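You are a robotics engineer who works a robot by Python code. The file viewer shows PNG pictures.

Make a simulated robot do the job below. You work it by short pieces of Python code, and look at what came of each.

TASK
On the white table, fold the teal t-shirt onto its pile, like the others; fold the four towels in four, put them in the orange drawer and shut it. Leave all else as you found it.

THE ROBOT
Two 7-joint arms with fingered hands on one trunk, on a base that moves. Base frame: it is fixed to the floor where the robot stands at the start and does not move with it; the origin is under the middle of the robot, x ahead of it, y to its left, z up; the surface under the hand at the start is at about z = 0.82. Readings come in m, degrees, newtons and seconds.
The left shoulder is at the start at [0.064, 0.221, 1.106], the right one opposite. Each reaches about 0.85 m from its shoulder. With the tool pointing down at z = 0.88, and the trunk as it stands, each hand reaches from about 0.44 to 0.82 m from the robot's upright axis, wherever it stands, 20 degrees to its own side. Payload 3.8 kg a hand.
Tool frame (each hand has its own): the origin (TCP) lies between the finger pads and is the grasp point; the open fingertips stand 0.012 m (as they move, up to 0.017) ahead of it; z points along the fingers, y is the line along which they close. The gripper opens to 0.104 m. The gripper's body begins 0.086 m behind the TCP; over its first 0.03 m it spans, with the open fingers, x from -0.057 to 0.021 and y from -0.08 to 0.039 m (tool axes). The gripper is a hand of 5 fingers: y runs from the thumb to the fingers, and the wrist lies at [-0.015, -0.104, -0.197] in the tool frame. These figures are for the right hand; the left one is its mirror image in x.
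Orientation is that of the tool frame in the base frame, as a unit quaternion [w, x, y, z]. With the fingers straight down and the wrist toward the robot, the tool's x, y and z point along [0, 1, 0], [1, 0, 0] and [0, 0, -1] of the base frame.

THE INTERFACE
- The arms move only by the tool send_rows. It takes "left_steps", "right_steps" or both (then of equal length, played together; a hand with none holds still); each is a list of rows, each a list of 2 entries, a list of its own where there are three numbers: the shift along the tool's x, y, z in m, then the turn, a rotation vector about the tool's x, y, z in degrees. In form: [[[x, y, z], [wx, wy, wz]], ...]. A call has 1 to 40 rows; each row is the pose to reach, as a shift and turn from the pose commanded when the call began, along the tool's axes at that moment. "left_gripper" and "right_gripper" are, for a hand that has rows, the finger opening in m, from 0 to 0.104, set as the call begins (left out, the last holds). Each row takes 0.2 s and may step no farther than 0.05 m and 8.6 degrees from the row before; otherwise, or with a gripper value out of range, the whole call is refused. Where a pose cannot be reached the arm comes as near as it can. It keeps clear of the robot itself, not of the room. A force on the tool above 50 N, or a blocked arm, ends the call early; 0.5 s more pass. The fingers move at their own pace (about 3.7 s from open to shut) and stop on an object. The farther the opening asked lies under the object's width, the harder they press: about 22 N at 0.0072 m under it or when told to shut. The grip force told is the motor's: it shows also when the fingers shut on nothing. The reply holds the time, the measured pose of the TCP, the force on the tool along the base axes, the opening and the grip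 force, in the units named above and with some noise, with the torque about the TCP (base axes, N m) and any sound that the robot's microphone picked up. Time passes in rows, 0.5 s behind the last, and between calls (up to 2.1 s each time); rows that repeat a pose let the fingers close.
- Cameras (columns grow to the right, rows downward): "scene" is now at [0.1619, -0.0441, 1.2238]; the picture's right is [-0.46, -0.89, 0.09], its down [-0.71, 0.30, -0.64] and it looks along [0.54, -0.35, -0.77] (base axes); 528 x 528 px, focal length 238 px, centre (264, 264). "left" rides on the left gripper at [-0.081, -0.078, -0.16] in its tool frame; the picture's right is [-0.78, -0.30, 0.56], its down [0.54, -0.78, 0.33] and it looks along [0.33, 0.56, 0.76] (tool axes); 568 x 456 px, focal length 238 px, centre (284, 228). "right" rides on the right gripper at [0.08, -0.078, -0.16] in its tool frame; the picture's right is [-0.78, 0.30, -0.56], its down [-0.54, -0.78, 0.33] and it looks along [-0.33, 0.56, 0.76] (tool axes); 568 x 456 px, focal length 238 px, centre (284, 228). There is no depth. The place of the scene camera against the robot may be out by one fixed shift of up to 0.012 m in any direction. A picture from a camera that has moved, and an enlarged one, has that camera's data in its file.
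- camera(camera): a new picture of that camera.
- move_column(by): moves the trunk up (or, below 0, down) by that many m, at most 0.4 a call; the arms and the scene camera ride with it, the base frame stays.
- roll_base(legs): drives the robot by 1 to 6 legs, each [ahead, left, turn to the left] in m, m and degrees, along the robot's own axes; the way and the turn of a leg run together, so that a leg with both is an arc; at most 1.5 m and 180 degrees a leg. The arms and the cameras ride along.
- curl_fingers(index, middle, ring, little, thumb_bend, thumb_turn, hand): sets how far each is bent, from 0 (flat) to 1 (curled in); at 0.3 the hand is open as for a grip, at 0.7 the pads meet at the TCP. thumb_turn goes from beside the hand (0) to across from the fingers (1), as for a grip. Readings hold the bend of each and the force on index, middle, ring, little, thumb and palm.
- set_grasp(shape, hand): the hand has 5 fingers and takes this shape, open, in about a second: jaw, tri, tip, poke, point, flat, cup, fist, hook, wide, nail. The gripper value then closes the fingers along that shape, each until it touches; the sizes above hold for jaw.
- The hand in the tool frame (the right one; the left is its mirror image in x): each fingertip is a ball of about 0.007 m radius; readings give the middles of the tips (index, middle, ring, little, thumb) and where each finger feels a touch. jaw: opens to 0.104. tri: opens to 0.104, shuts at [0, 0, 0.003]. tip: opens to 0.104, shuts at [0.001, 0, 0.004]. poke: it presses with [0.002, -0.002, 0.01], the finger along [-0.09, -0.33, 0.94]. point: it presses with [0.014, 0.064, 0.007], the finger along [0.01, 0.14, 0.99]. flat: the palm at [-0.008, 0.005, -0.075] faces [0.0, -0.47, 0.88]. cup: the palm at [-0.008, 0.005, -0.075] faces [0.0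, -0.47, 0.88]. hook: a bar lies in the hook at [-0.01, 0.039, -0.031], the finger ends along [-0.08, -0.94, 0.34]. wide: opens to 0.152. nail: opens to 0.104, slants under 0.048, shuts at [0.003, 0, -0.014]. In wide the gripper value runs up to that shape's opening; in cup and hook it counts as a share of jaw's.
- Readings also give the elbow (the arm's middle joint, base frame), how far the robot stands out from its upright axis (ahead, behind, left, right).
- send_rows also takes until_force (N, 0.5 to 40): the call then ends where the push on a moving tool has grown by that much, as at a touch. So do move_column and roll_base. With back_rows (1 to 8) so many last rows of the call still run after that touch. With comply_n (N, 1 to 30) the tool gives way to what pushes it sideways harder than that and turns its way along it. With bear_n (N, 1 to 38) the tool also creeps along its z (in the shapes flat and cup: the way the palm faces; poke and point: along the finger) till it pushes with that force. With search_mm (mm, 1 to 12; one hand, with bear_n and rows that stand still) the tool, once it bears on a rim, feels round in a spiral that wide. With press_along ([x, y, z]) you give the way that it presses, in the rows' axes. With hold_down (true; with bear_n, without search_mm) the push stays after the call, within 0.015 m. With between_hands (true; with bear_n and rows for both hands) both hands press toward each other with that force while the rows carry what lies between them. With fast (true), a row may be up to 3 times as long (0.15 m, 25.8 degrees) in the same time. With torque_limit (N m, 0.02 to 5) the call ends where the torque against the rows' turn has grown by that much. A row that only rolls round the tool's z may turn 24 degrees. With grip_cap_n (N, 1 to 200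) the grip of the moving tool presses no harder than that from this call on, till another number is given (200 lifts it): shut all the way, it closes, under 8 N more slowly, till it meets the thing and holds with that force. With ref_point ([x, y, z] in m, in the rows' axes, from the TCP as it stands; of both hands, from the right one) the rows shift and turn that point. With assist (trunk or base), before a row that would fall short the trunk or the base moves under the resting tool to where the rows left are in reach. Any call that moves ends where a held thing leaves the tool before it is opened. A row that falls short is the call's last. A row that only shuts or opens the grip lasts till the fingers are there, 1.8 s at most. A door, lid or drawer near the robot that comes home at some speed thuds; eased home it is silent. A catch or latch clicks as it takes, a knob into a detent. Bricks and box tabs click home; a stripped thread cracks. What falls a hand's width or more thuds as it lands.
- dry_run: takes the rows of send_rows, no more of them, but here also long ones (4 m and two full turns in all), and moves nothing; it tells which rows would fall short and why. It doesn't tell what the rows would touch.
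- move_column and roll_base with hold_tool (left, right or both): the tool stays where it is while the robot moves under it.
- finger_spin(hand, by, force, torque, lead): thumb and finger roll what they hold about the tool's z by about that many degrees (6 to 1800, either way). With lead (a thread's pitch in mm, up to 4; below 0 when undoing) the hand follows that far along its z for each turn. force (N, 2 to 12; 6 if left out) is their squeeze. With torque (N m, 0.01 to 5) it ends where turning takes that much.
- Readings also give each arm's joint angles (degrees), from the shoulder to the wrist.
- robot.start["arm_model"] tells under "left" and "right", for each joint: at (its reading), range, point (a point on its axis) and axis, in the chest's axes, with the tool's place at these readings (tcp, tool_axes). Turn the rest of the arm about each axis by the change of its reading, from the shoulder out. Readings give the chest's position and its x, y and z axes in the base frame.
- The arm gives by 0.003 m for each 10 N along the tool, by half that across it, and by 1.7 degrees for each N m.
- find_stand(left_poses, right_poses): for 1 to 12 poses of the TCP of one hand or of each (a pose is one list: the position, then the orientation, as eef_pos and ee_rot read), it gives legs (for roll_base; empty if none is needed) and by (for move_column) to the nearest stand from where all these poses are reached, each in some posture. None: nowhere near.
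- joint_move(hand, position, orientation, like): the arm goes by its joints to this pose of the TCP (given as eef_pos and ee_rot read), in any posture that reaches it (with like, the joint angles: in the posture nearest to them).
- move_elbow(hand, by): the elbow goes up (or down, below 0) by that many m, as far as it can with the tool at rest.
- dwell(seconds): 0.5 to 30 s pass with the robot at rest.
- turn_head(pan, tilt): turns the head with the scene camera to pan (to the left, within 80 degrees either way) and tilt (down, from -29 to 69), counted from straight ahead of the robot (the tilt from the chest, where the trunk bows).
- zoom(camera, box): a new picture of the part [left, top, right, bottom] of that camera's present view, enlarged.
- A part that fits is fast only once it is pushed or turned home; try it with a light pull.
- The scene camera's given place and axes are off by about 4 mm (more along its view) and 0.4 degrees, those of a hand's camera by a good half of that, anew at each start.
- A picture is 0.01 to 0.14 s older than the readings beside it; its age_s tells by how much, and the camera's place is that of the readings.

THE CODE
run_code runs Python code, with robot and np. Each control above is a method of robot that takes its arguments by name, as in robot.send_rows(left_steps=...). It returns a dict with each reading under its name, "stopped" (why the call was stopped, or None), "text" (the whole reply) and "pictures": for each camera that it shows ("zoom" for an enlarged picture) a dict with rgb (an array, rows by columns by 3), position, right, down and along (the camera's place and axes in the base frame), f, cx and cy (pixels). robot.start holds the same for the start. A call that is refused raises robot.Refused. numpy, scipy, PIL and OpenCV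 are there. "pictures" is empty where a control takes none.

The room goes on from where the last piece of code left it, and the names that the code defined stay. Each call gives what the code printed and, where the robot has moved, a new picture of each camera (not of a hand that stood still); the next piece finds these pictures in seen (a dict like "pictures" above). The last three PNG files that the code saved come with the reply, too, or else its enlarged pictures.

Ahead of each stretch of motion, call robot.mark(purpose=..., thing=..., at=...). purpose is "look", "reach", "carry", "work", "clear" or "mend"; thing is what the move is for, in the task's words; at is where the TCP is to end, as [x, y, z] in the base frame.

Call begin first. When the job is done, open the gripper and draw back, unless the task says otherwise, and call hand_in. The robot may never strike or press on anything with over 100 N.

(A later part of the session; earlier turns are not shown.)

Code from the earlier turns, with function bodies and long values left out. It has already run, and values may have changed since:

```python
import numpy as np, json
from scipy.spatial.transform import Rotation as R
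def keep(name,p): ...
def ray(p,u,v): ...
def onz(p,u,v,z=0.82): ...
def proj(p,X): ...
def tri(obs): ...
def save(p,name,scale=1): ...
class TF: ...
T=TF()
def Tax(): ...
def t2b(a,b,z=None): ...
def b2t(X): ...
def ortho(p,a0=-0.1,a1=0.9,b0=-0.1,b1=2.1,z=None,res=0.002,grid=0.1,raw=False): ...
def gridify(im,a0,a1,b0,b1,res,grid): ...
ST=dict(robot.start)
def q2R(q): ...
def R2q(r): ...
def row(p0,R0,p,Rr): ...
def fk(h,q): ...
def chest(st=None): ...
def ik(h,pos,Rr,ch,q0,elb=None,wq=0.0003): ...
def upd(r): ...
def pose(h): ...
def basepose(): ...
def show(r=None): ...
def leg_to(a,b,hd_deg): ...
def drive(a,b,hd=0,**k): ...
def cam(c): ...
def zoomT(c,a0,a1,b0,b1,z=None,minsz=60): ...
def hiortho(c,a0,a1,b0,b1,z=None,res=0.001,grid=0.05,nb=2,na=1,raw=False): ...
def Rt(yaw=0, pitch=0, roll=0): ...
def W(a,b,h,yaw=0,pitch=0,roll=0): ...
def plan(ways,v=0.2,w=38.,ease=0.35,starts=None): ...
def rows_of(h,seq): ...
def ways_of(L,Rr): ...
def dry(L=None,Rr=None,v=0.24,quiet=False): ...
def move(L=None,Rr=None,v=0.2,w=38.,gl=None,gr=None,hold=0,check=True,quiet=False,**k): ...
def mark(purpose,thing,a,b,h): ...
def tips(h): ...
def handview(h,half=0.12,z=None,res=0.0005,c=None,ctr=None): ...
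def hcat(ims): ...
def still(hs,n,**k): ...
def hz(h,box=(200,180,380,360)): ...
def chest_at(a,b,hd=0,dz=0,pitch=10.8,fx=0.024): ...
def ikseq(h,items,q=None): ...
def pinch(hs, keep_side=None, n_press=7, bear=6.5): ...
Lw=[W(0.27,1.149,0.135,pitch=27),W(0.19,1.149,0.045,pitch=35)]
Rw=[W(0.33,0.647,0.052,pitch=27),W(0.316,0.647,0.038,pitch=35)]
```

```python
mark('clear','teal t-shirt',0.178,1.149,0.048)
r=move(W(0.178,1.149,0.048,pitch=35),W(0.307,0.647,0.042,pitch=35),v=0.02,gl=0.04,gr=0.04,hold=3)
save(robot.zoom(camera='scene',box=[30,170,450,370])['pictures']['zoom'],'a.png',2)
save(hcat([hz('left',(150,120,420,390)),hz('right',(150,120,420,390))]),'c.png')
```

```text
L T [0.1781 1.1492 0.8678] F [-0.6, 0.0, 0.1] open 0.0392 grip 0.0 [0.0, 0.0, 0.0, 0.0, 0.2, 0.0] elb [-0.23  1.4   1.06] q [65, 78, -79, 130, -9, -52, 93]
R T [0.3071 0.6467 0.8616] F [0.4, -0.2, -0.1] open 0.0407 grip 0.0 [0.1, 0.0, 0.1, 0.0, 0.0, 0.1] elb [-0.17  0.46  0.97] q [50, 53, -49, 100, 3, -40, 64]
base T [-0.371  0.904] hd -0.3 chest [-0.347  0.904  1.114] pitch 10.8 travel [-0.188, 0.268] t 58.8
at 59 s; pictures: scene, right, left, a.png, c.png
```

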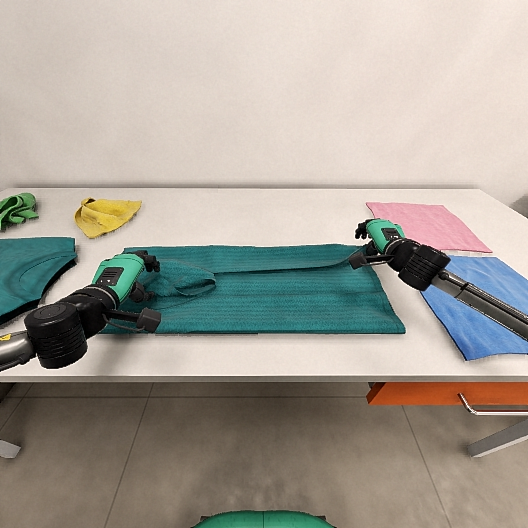

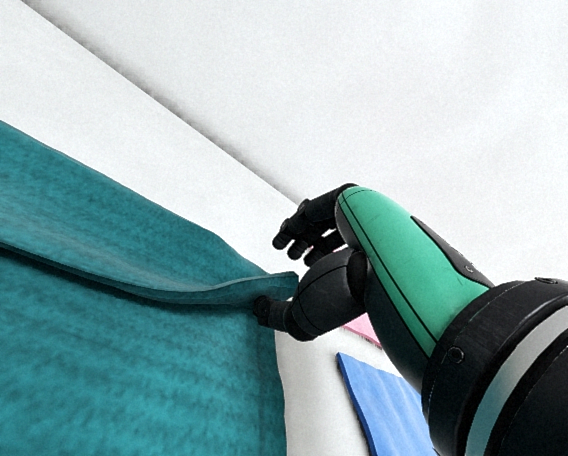

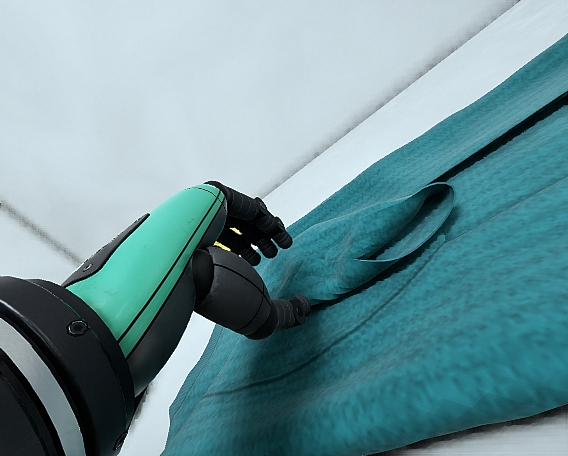

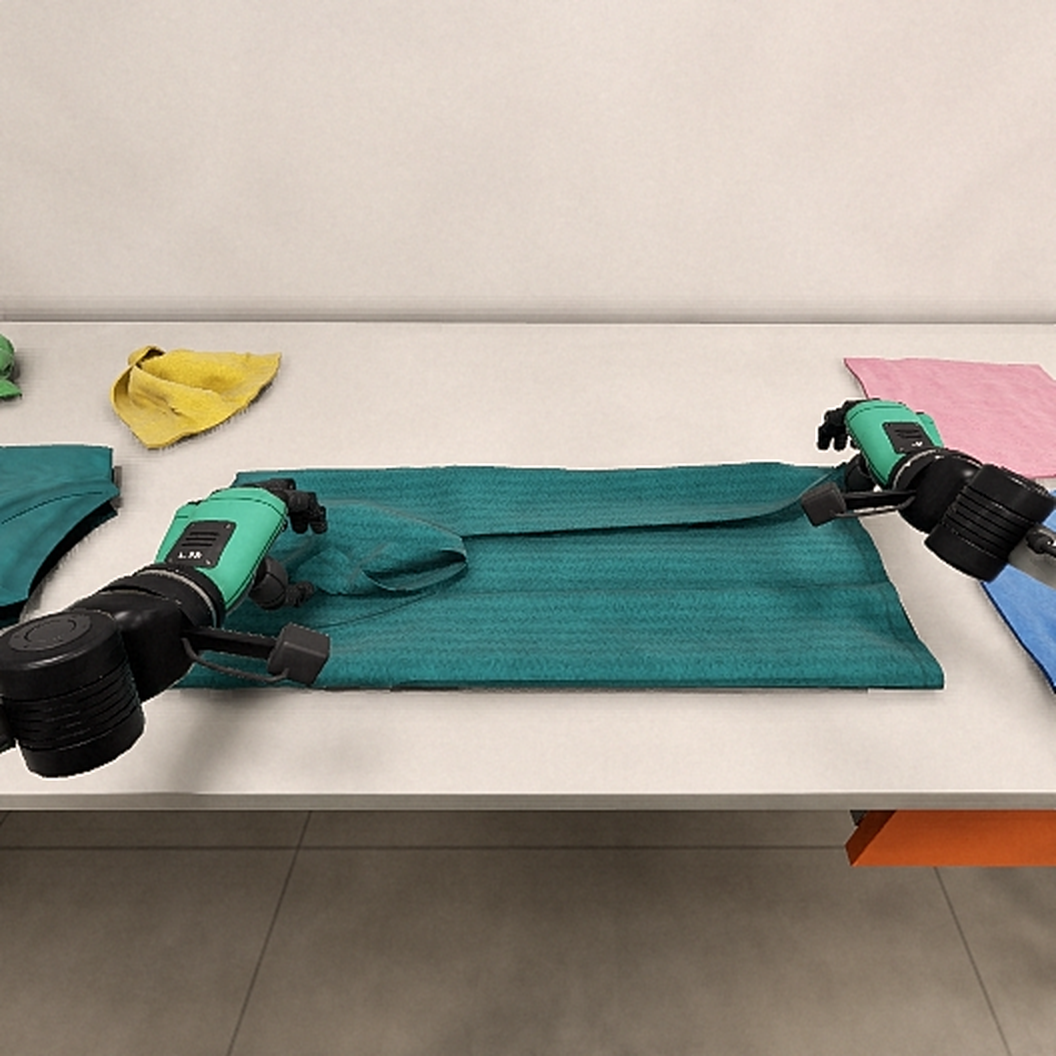

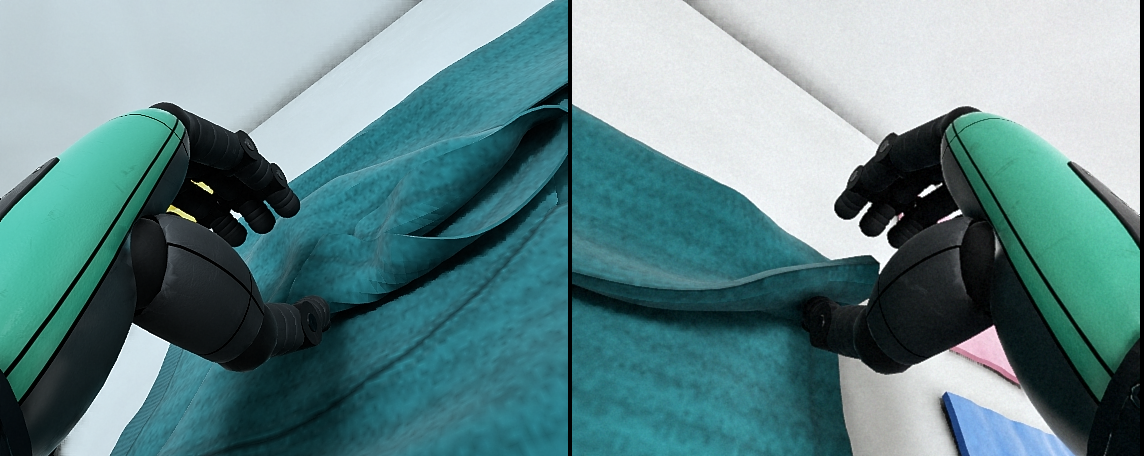

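```python
mark('clear','teal t-shirt',0.085,1.13,0.1)
Lw=[W(0.145,1.149,0.044,pitch=16),W(0.10,1.149,0.044,pitch=4),W(0.085,1.13,0.10,yaw=-12)]
Rw=[W(0.272,0.647,0.034,pitch=16),W(0.215,0.647,0.033,pitch=4),W(0.17,0.66,0.09,yaw=12)]
move(Lw,Rw,v=0.15)
save(hiortho('scene',-0.05,0.7,0.5,1.5,z=0.83,nb=2,na=2),'b.png')
def WF(a,b,h,yaw,flip=0,axis=0):
    # flip: turn about a level table axis (0: +a, 90: +b); flip>0 about +a moves the wrist toward -b
    ax=np.array([np.cos(T.ang+np.radians(axis)),np.sin(T.ang+np.radians(axis)),0])
    return (t2b(a,b,T.z+h),R.from_rotvec(ax*np.radians(flip))*Rt(yaw,1.5))
for d in (0.29,0.33):
  print('d',d)
  c1=chest_at(-d,0.76); c2=chest_at(-d,1.12)
  for h,a,y,fl in (('left',0.325,-80,-35),('right',0.105,80,-40)):
    ikseq(h,[(c1,WF(a,0.655,0.08,y/2)),(c1,WF(a,0.655,0.08,y)),(c1,WF(a,0.655,0.012,y)),(c1,WF(a,0.78,0.17,y,fl*.3)),(c2,WF(a,1.14,0.17,y,fl*.3)),(c2,WF(a,1.26,0.05,y,fl))])
```

```text
L T [0.0845 1.1298 0.9201] F [-0.1, 0.1, -0.2] open 0.0392 grip 0.0 [0.0, 0.0, 0.0, 0.1, 0.1, 0.0] elb [-0.24  1.41  1.09] q [81, 82, -68, 135, 65, -66, 46]
R T [0.1692 0.6591 0.9097] F [0.1, -0.6, -0.4] open 0.0407 grip 0.1 [0.0, 0.1, 0.1, 0.0, 0.1, 0.0] elb [-0.19  0.42  1.04] q [66, 67, -50, 115, 62, -70, 32]
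base T [-0.371  0.904] hd -0.3 chest [-0.347  0.904  1.114] pitch 10.8 travel [-0.188, 0.268] t 61.5
d 0.29
l [0.325 0.655 0.9  ] [ 91.  10. -77.  72.  63. -61.  23.] 0.0 0.0 elb [0.06 1.   1.06]
l [0.325 0.655 0.9  ] [ 87.   2. -63.  49.  86. -70. -40.] 0.0 0.0 elb [0.06 0.96 1.05]
l [0.325 0.655 0.832] [ 82.   1. -65.  46.  85. -65. -45.] 0.0 0.0 elb [0.05 0.96 1.02]
l [0.325 0.78  0.99 ] [ 86.  22. -51.  66.  97. -78. -43.] 0.0 0.0 elb [0.05 1.07 1.05]
l [0.325 1.14  0.99 ] [ 86.  22. -51.  66.  97. -78. -43.] 0.0 0.0 elb [0.05 1.43 1.05]
l [0.325 1.26  0.87 ] [ 62.  30. -33.  55. 116. -80. -76.] 0.0 0.0 elb [-0.01  1.47  0.96]
r [0.105 0.655 0.9  ] [ 62.  66. -53. 142.  62. -68.  32.] 0.0 0.0 elb [-0.11  0.28  1.03]
r [0.105 0.655 0.9  ] [ 59.  62. -47. 128.  93. -69. -24.] 0.0 0.0 elb [-0.1   0.29  1.02]
r [0.105 0.655 0.832] [ 52.  62. -51. 126.  86. -62. -28.] 0.0 0.0 elb [-0.11  0.29  1.  ]
r [0.105 0.78  0.99 ] [ 87.  28. -59. 115.  85. -90.   2.] 0.0 0.0 elb [0.04 0.42 1.05]
r [0.105 1.14  0.99 ] [ 87.  28. -59. 115.  85. -90.   2.] 0.0 0.0 elb [0.04 0.78 1.05]
r [0.105 1.26  0.87 ] [ 91.  -9. -83.  78.  72. -98.   4.] 0.0 0.0 elb [0.05 0.98 1.06]
d 0.33
l [0.325 0.655 0.9  ] [ 91.   4. -75.  57.  66. -59.  13.] 0.0 0.0 elb [0.02 0.97 1.07]
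l [0.325 0.655 0.9  ] [ 96. -15. -56.  12.  87. -71. -60.] 0.002 0.5 elb [0.01 0.88 1.1 ]
l [0.325 0.655 0.832] [ 90. -15. -56.  11.  86. -65. -65.] 0.004 1.2 elb [0.01 0.88 1.07]
l [0.325 0.78  0.99 ] [ 90.  13. -48.  47.  94. -81. -52.] 0.0 0.0 elb [0.02 1.03 1.07]
l [0.325 1.14  0.99 ] [ 90.  13. -48.  47.  94. -81. -52.] 0.0 0.0 elb [0.02 1.39 1.07]
l [0.325 1.26  0.87 ] [ 75.  19. -31.  28. 110. -87. -86.] 0.0 0.0 elb [-0.    1.42  1.  ]
r [0.105 0.655 0.9  ] [ 64.  62. -54. 134.  63. -69.  27.] 0.0 0.0 elb [-0.13  0.29  1.02]
r [0.105 0.655 0.9  ] [ 61.  56. -47. 119.  92. -73. -27.] 0.0 0.0 elb [-0.11  0.31  1.01]
r [0.105 0.655 0.832] [ 55.  56. -51. 117.  87. -66. -32.] 0.0 0.0 elb [-0.13  0.31  0.99]
r [0.105 0.78  0.99 ] [ 87.  26. -59. 107.  84. -91.  -4.] 0.0 0.0 elb [0.   0.44 1.05]
r [0.105 1.14  0.99 ] [ 87.  26. -59. 107.  84. -91.  -4.] 0.0 0.0 elb [0.   0.8  1.05]
r [0.105 1.26  0.87 ] [ 91. -11. -81.  69.  71. -97.  -4.] 0.0 0.0 elb [0.01 0.98 1.06]
at 62 s; pictures: scene, right, left, b.png
```

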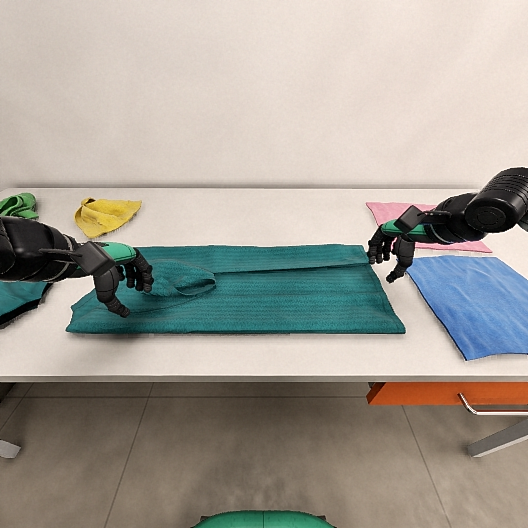

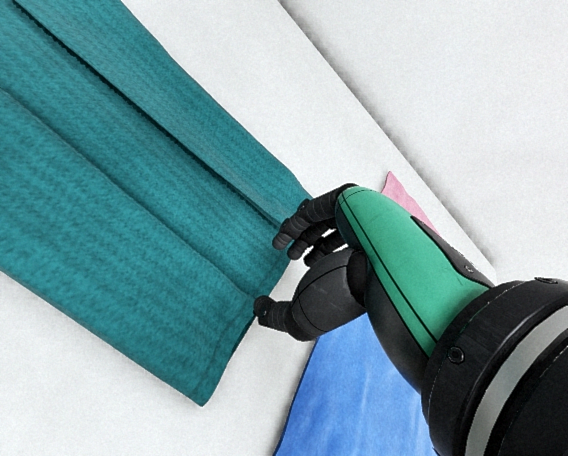

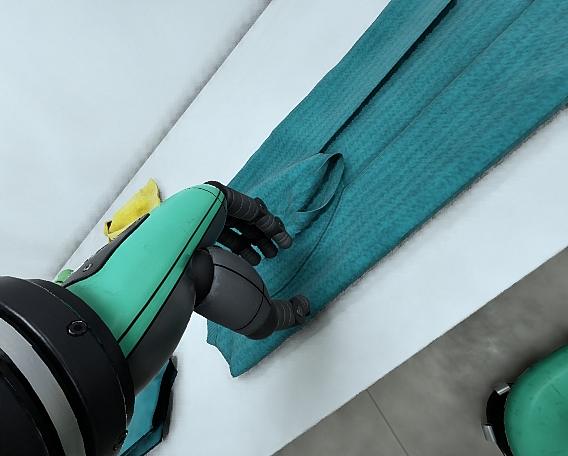

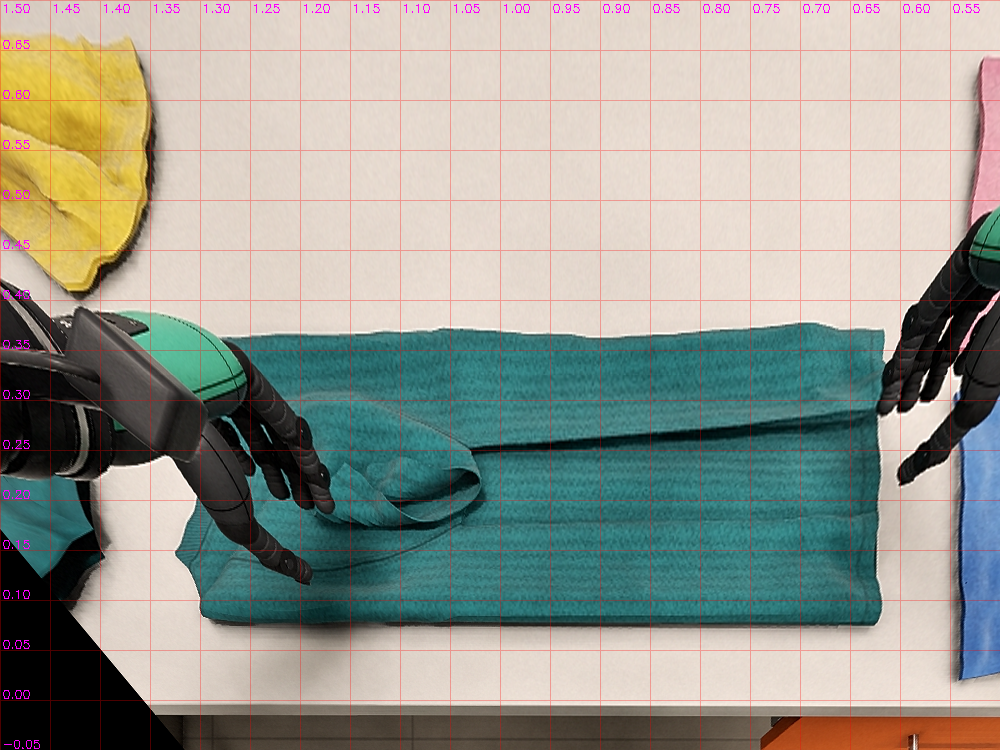

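```python
save(robot.zoom(camera='left',box=[220,110,390,280])['pictures']['zoom'],'a.png',1.6)
save(robot.zoom(camera='scene',box=[130,230,240,340])['pictures']['zoom'],'b.png',1.5)
save(robot.zoom(camera='scene',box=[300,225,410,335])['pictures']['zoom'],'c.png',1.5)
```

```text
at 62 s; pictures: a.png, b.png, c.png
```

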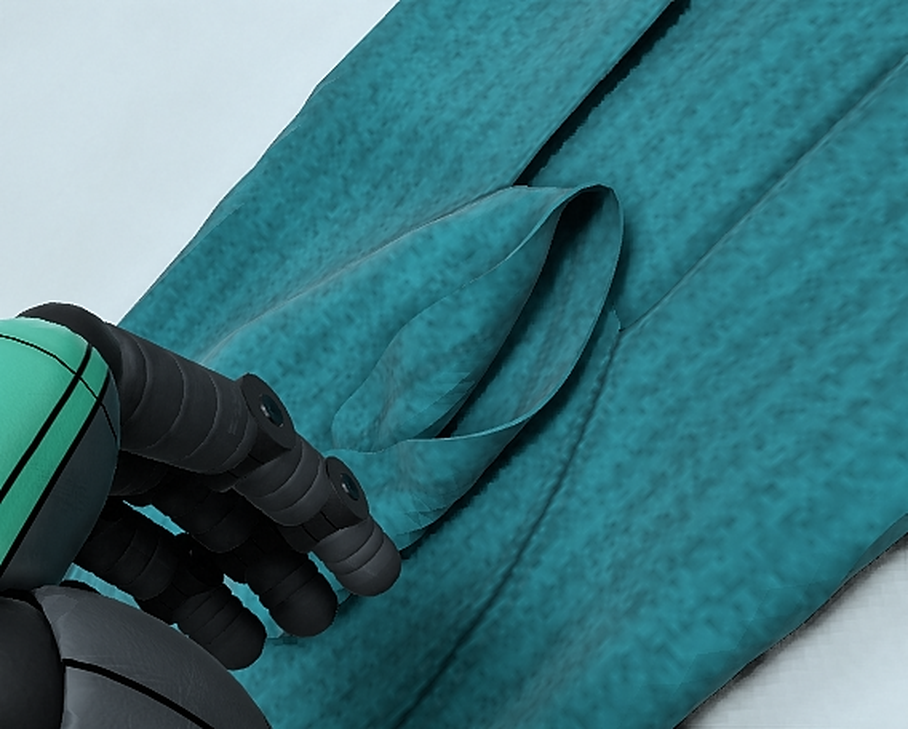

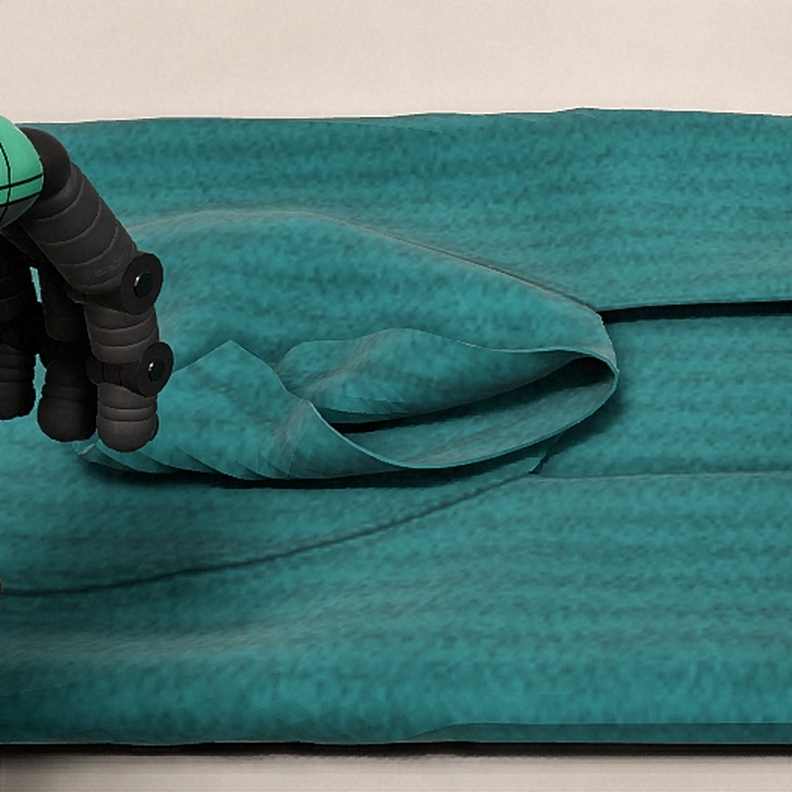

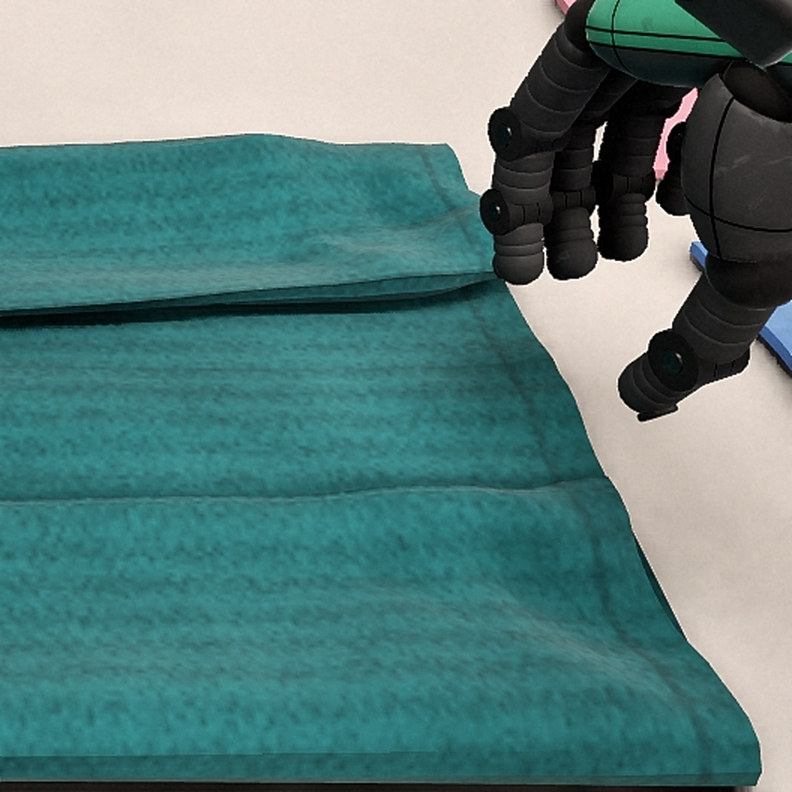

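```python
mark('work','teal t-shirt',0.10,1.135,0.08)
move([W(0.20,1.135,0.085,yaw=-5),W(0.275,1.135,0.05),W(0.255,1.135,0.026),W(0.19,1.135,0.025),W(0.125,1.135,0.028),W(0.10,1.12,0.09,yaw=-12)],None,v=0.14,gl=0.036)
save(robot.zoom(camera='left',box=[220,110,390,280])['pictures']['zoom'],'a.png',1.3)
save(hiortho('scene',-0.05,0.7,0.5,1.5,z=0.83,nb=2,na=2),'b.png')
```

```text
L T [0.1009 1.12   0.9101] F [-0.1, -0.3, -0.2] open 0.0363 grip 0.0 [0.0, 0.1, 0.0, 0.0, 0.0, 0.0] elb [-0.21  1.4   1.08] q [82, 77, -70, 132, 62, -68, 47]
R T [0.1699 0.6591 0.91  ] F [0.1, -0.3, -0.2] open 0.0407 grip 0.0 [0.1, 0.0, 0.0, 0.1, 0.1, 0.0] elb [-0.19  0.42  1.04] q [66, 66, -50, 115, 62, -70, 32]
base T [-0.371  0.904] hd -0.3 chest [-0.347  0.904  1.113] pitch 10.9 travel [-0.188, 0.268] t 65.5
at 66 s; pictures: scene, left, a.png, b.png
```

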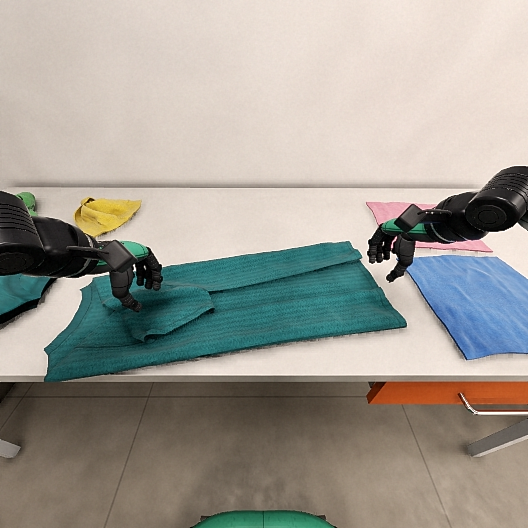

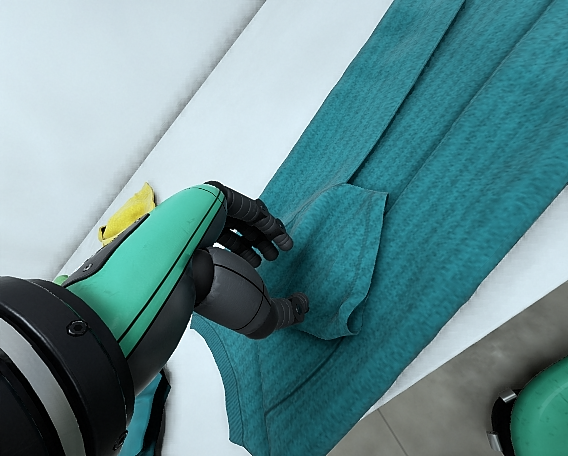

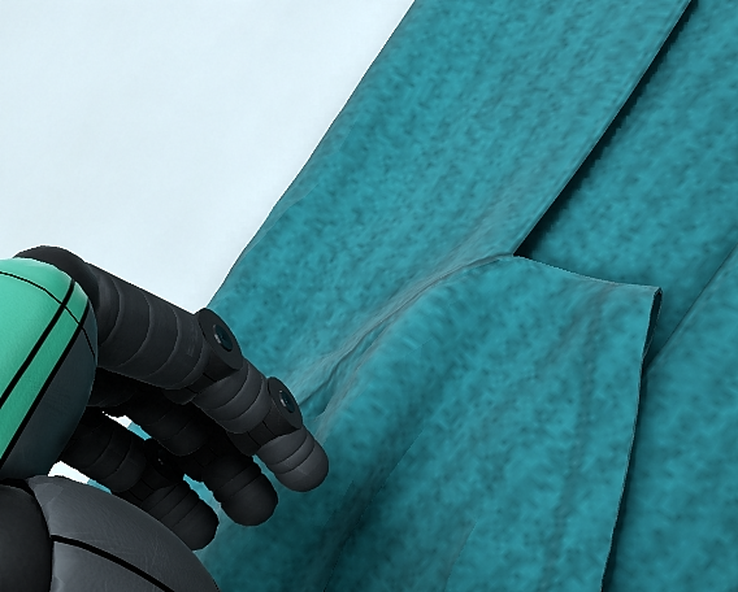

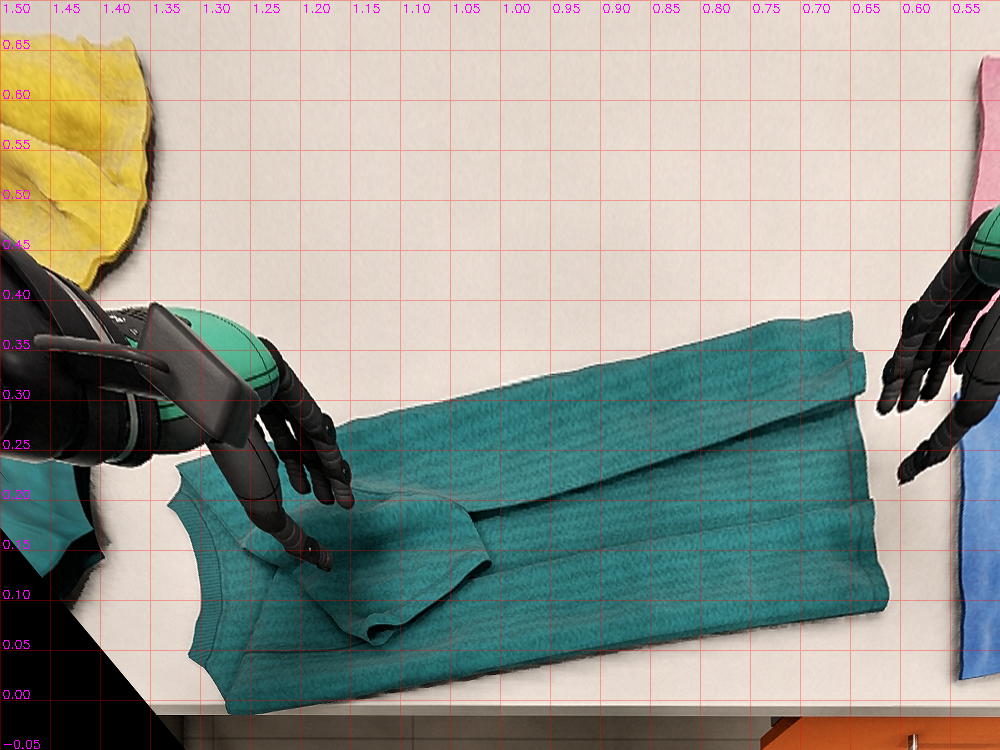

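```python
class Fr:
    def __init__(s,a,b,deg): s.o=np.array([a,b]); s.deg=deg
    def t(s,x,y):
        c,n=np.cos(np.radians(s.deg)),np.sin(np.radians(s.deg)); return s.o+np.array([c*x-n*y,n*x+c*y])
    def inv(s,a,b):
        c,n=np.cos(np.radians(s.deg)),np.sin(np.radians(s.deg)); d=np.array([a,b])-s.o; return np.array([c*d[0]+n*d[1],-n*d[0]+c*d[1]])
    def W(s,x,y,h,yaw,flip=0,axis=0): return WF(*s.t(x,y),h,yaw+s.deg,flip,axis+s.deg)
    def cur(s,h):
        t=b2t(pose(h)[0]); return np.r_[s.inv(t[0],t[1]),t[2]-T.z]
F=Fr(0.241,0.631,10.3)
mark('reach','teal t-shirt',*F.t(-0.122,0.04),0.07)
drive(*F.t(-0.517,0.095),F.deg)
move(F.W(0.112,0.028,0.07,-80),F.W(-0.122,0.042,0.07,80),gl=0.04,gr=0.04)
save(hcat([handview('left',z=0.829),handview('right',z=0.826)]),'a.png')
save(hiortho('scene',-0.05,0.6,0.5,1.5,z=0.83,nb=2,na=2),'b.png')
```

```text
L T [0.138  0.9334 0.9103] F [0.1, -0.3, -0.1] open 0.0363 grip 0.0 [0.0, 0.0, 0.0, 0.2, 0.0, 0.1] elb [-0.23  1.15  1.08] q [82, 77, -70, 132, 62, -68, 47]
R T [0.2922 0.4934 0.9096] F [0.0, -0.4, -0.1] open 0.0407 grip 0.0 [0.0, 0.1, 0.0, 0.0, 0.0, 0.1] elb [-0.01  0.2   1.04] q [66, 66, -50, 115, 62, -70, 32]
base T [-0.285  0.633] hd 10.6 chest [-0.261  0.637  1.113] pitch 10.9 travel [-0.188, 0.269] t 67.9
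L T [0.3455 0.6791 0.8902] F [-0.5, 0.2, 0.1] open 0.0396 grip 0.0 [0.0, 0.0, 0.1, 0.0, 0.1, 0.0] elb [0.02 0.92 1.06] q [89, 6, -68, 48, 94, -69, -45]
R T [0.1134 0.6514 0.8896] F [0.1, -0.5, 0.0] open 0.0407 grip 0.1 [0.1, 0.0, 0.0, 0.0, 0.1, 0.0] elb [0.02 0.24 1.  ] q [65, 54, -55, 127, 85, -68, -16]
base T [-0.285  0.633] hd 10.6 chest [-0.261  0.638  1.113] pitch 10.9 travel [-0.188, 0.269] t 70.5
at 70 s; pictures: scene, right, left, a.png, b.png
```

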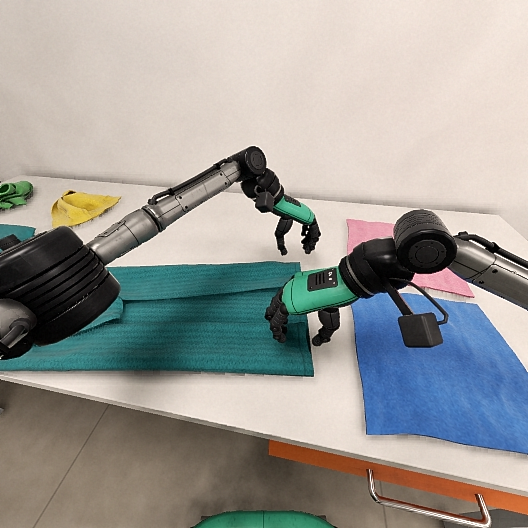

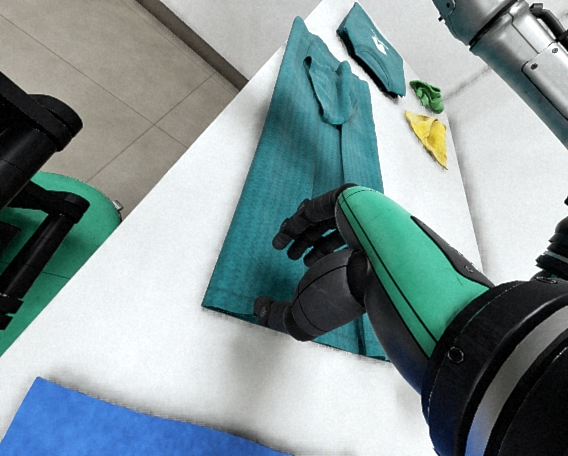

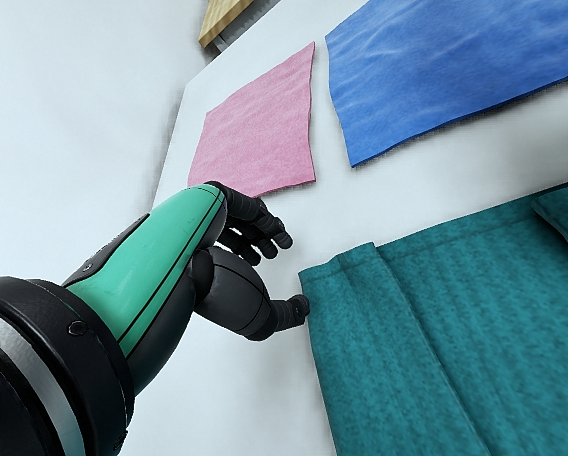

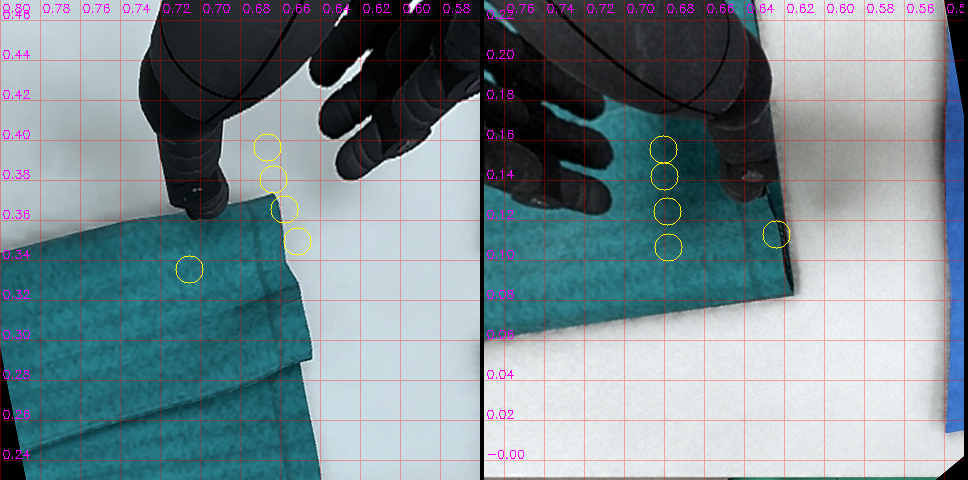

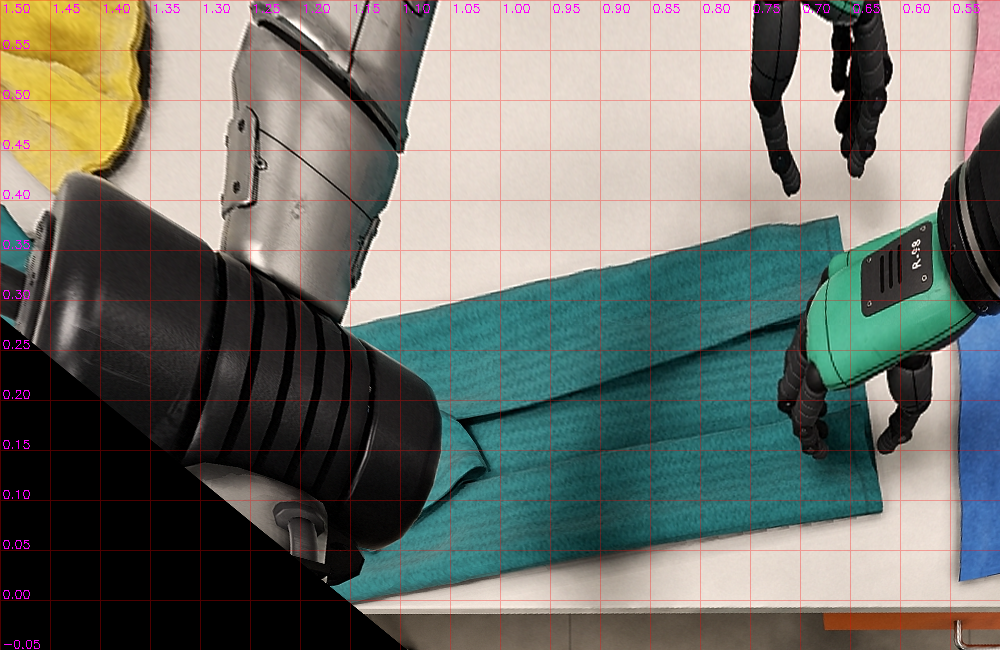

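```python
mark('reach','teal t-shirt',0.108,0.659,0.014)
move(WF(0.336,0.695,0.027,-80+F.deg),WF(0.108,0.660,0.024,80+F.deg),v=0.1,quiet=True)
pinch(['left','right'],{'left':-1,'right':+1})
save(hcat([hz('left'),hz('right')]),'a.png')
print(F.cur('left'),F.cur('right'))
```

```text
left pressed at [0.3372 0.6944 0.8351] [-0.4, 0.4, 6.4]
right pressed at [0.1071 0.6603 0.8338] [-0.4, -0.9, 7.0]
L T [0.3294 0.7127 0.8356] F [-1.1, -0.5, 7.0] open 0.0 grip 22.2 [0.0, 0.1, 0.0, 0.1, 0.0, 0.1] elb [0.   0.95 1.02] q [82, 13, -69, 56, 93, -65, -48]
R T [0.1067 0.6807 0.8349] F [1.0, -1.3, 6.5] open 0.0 grip 21.5 [0.0, 0.1, 0.1, 0.0, 0.1, 0.0] elb [0.02 0.26 0.98] q [60, 48, -61, 124, 76, -64, -15]
base T [-0.285  0.633] hd 10.6 chest [-0.263  0.638  1.113] pitch 10.8 travel [-0.188, 0.269] t 76.2
[0.10160982 0.06461607 0.0156    ] [-0.12328404  0.07293018  0.0149    ]
at 77 s; pictures: scene, right, left, a.png
```

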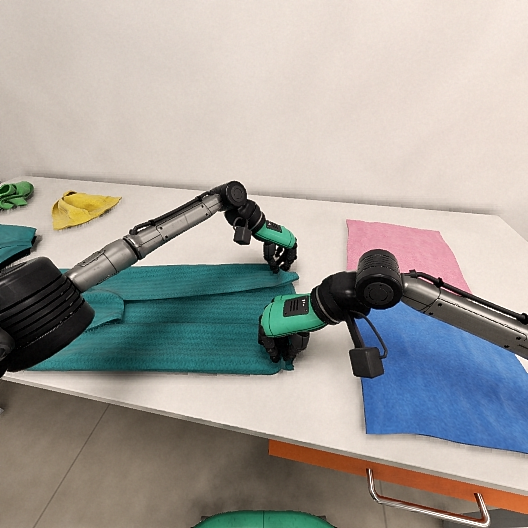

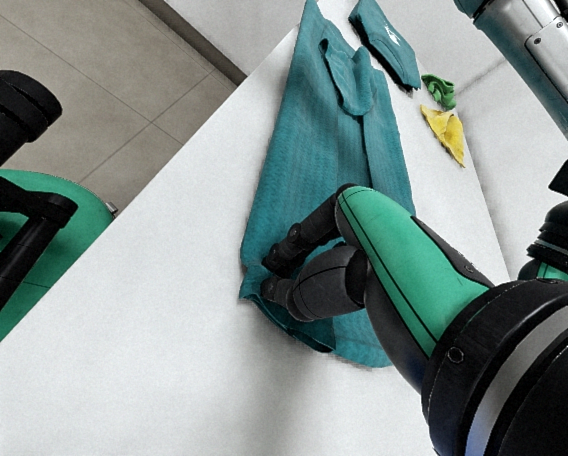

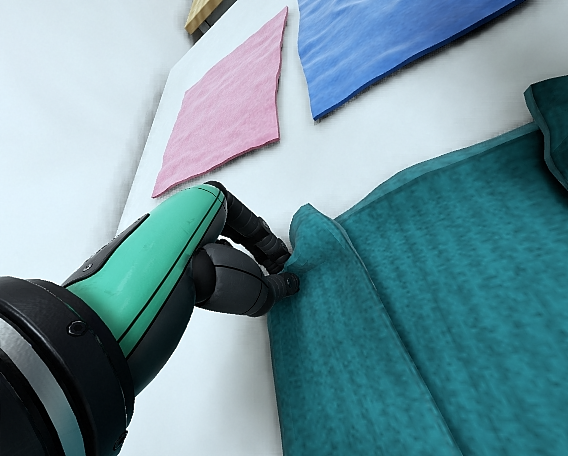

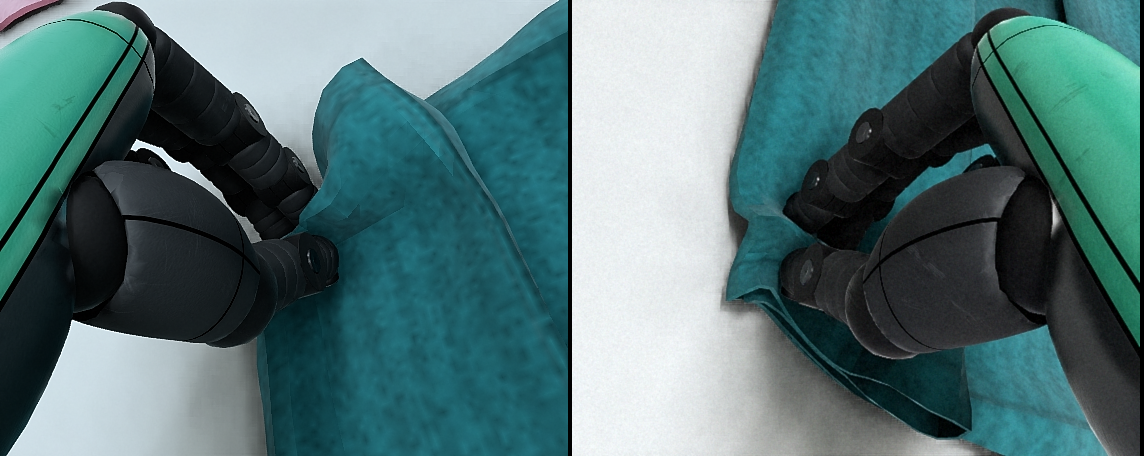

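```python
mark('work','teal t-shirt',*F.t(-0.123,0.628),0.05)
move([F.W(0.102,0.085,0.06,-80,-3),F.W(0.102,0.165,0.15,-80,-10)],[F.W(-0.123,0.092,0.06,80,-3),F.W(-0.123,0.17,0.15,80,-10)],v=0.11)
save(hcat([hz('left',(150,120,420,390)),hz('right',(150,120,420,390))]),'c.png')
```

```text
L T [0.3127 0.813  0.9667] F [-0.8, 0.0, -0.3] open 0.0 grip 21.7 [0.1, 0.0, 0.0, 0.0, 0.0, 0.0] elb [-0.03  1.03  1.06] q [87, 29, -58, 65, 105, -76, -49]
R T [0.0912 0.7769 0.9677] F [0.2, -0.3, -0.5] open 0.0 grip 21.0 [0.0, 0.0, 0.1, 0.1, 0.0, 0.1] elb [0.1  0.4  1.04] q [84, 20, -62, 111, 78, -88, 4]
base T [-0.285  0.633] hd 10.6 chest [-0.26   0.638  1.112] pitch 10.9 travel [-0.188, 0.269] t 79.5
at 79 s; pictures: scene, right, left, c.png
```

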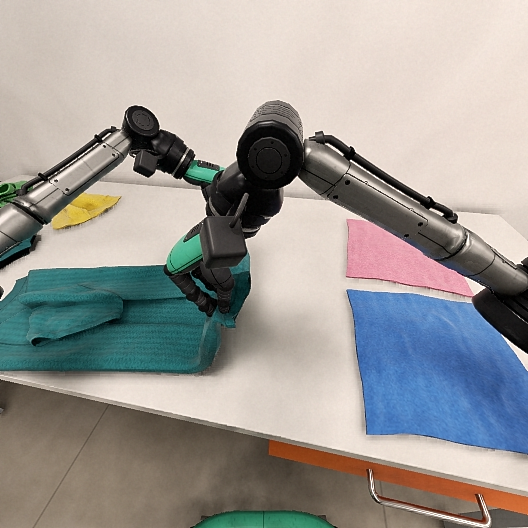

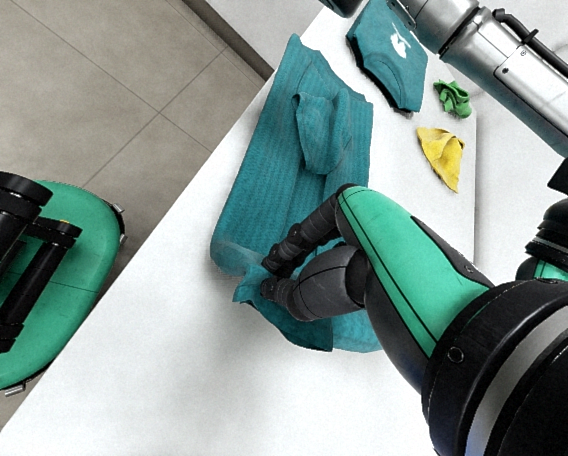

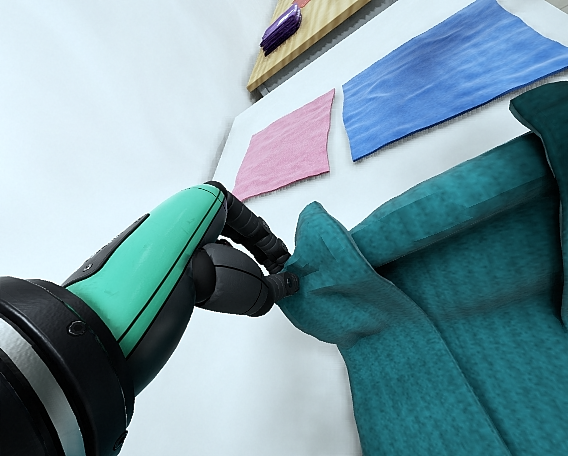

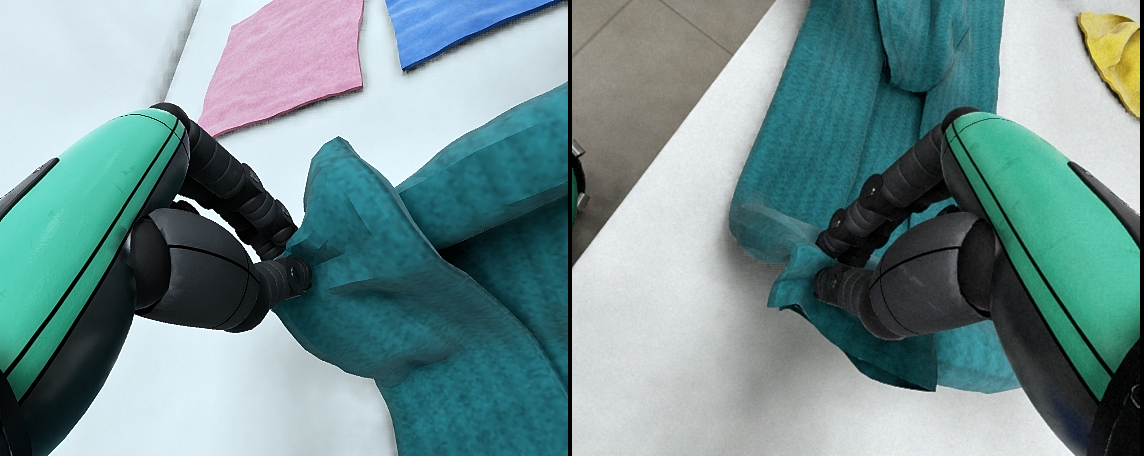

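```python
drive(*F.t(-0.517,0.465),F.deg)
print(F.cur('left'),F.cur('right'))
save(hiortho('scene',-0.1,0.6,0.7,1.7,z=0.83,nb=2,na=2),'b.png')
save(hiortho('right',-0.1,0.6,0.9,1.9,z=0.83,nb=2,na=2),'a.png')
```

```text
L T [0.2497 1.1763 0.9662] F [-0.4, -0.1, 0.2] open 0.0 grip 21.9 [0.0, 0.0, 0.0, 0.1, 0.1, 0.1] elb [-0.09  1.39  1.05] q [87, 29, -58, 65, 105, -76, -49]
R T [0.0278 1.1423 0.9672] F [0.3, -0.4, -0.3] open 0.0 grip 21.8 [0.2, 0.0, 0.0, 0.0, 0.0, 0.0] elb [0.04 0.77 1.04] q [84, 20, -62, 111, 78, -88, 4]
base T [-0.352  0.998] hd 9.7 chest [-0.325  1.006  1.113] pitch 10.9 travel [-0.187, 0.269] t 82.4
[0.10608493 0.53499898 0.1462    ] [-0.11839873  0.54115166  0.1472    ]
at 86 s; pictures: scene, right, left, b.png, a.png
```

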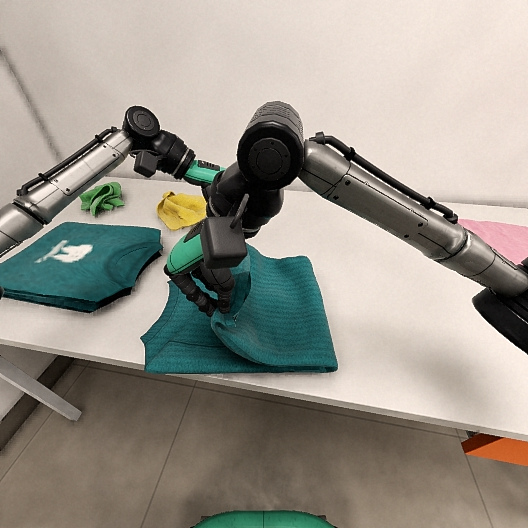

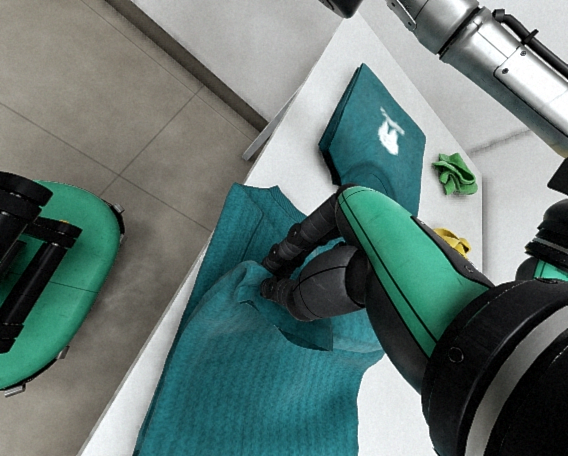

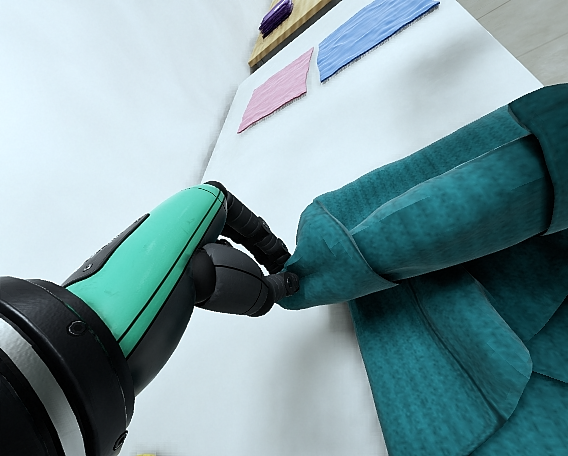

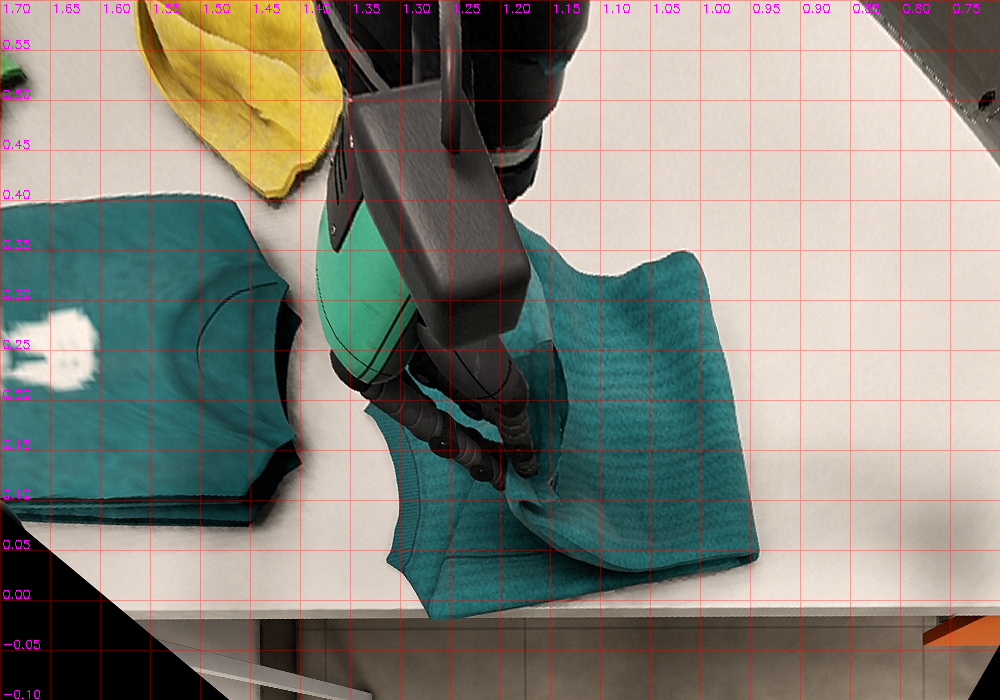

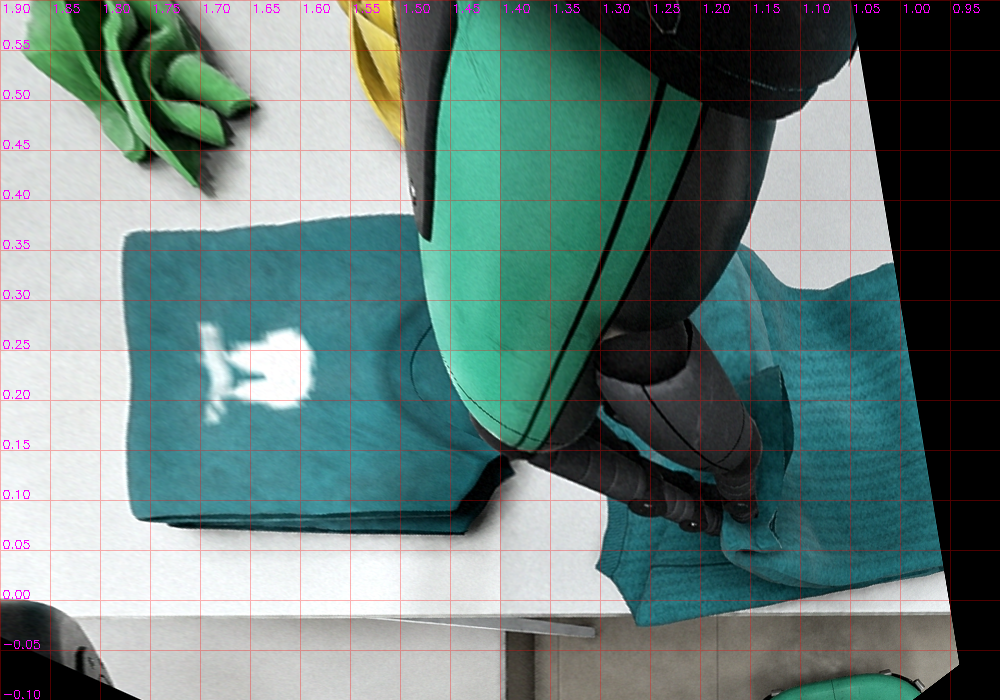

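```python
mark('work','teal t-shirt',*F.t(-0.127,0.628),0.045)
move([F.W(0.10,0.59,0.115,-80,-24),F.W(0.098,0.624,0.05,-80,-35)],[F.W(-0.124,0.595,0.115,80,-28),F.W(-0.127,0.63,0.046,80,-45)],v=0.09)
save(hiortho('scene',-0.1,0.6,0.7,1.7,z=0.835,nb=2,na=2),'b.png')
save(hcat([hz('left',(150,120,420,390)),hz('right',(150,120,420,390))]),'c.png')
```

```text
L T [0.2252 1.2611 0.8698] F [-0.9, -0.5, 0.4] open 0.0 grip 21.9 [0.1, 0.1, 0.0, 0.0, 0.0, 0.0] elb [-0.14  1.42  0.97] q [65, 35, -42, 55, 125, -78, -78]
R T [0.0027 1.2273 0.8657] F [0.5, -0.7, -0.1] open 0.0 grip 22.0 [0.1, 0.1, 0.0, 0.0, 0.0, 0.0] elb [-0.    0.96  1.09] q [98, -17, -91, 69, 81, -95, 4]
base T [-0.352  0.998] hd 9.7 chest [-0.325  1.005  1.112] pitch 10.9 travel [-0.187, 0.269] t 88.9
at 89 s; pictures: scene, right, left, b.png, c.png
```

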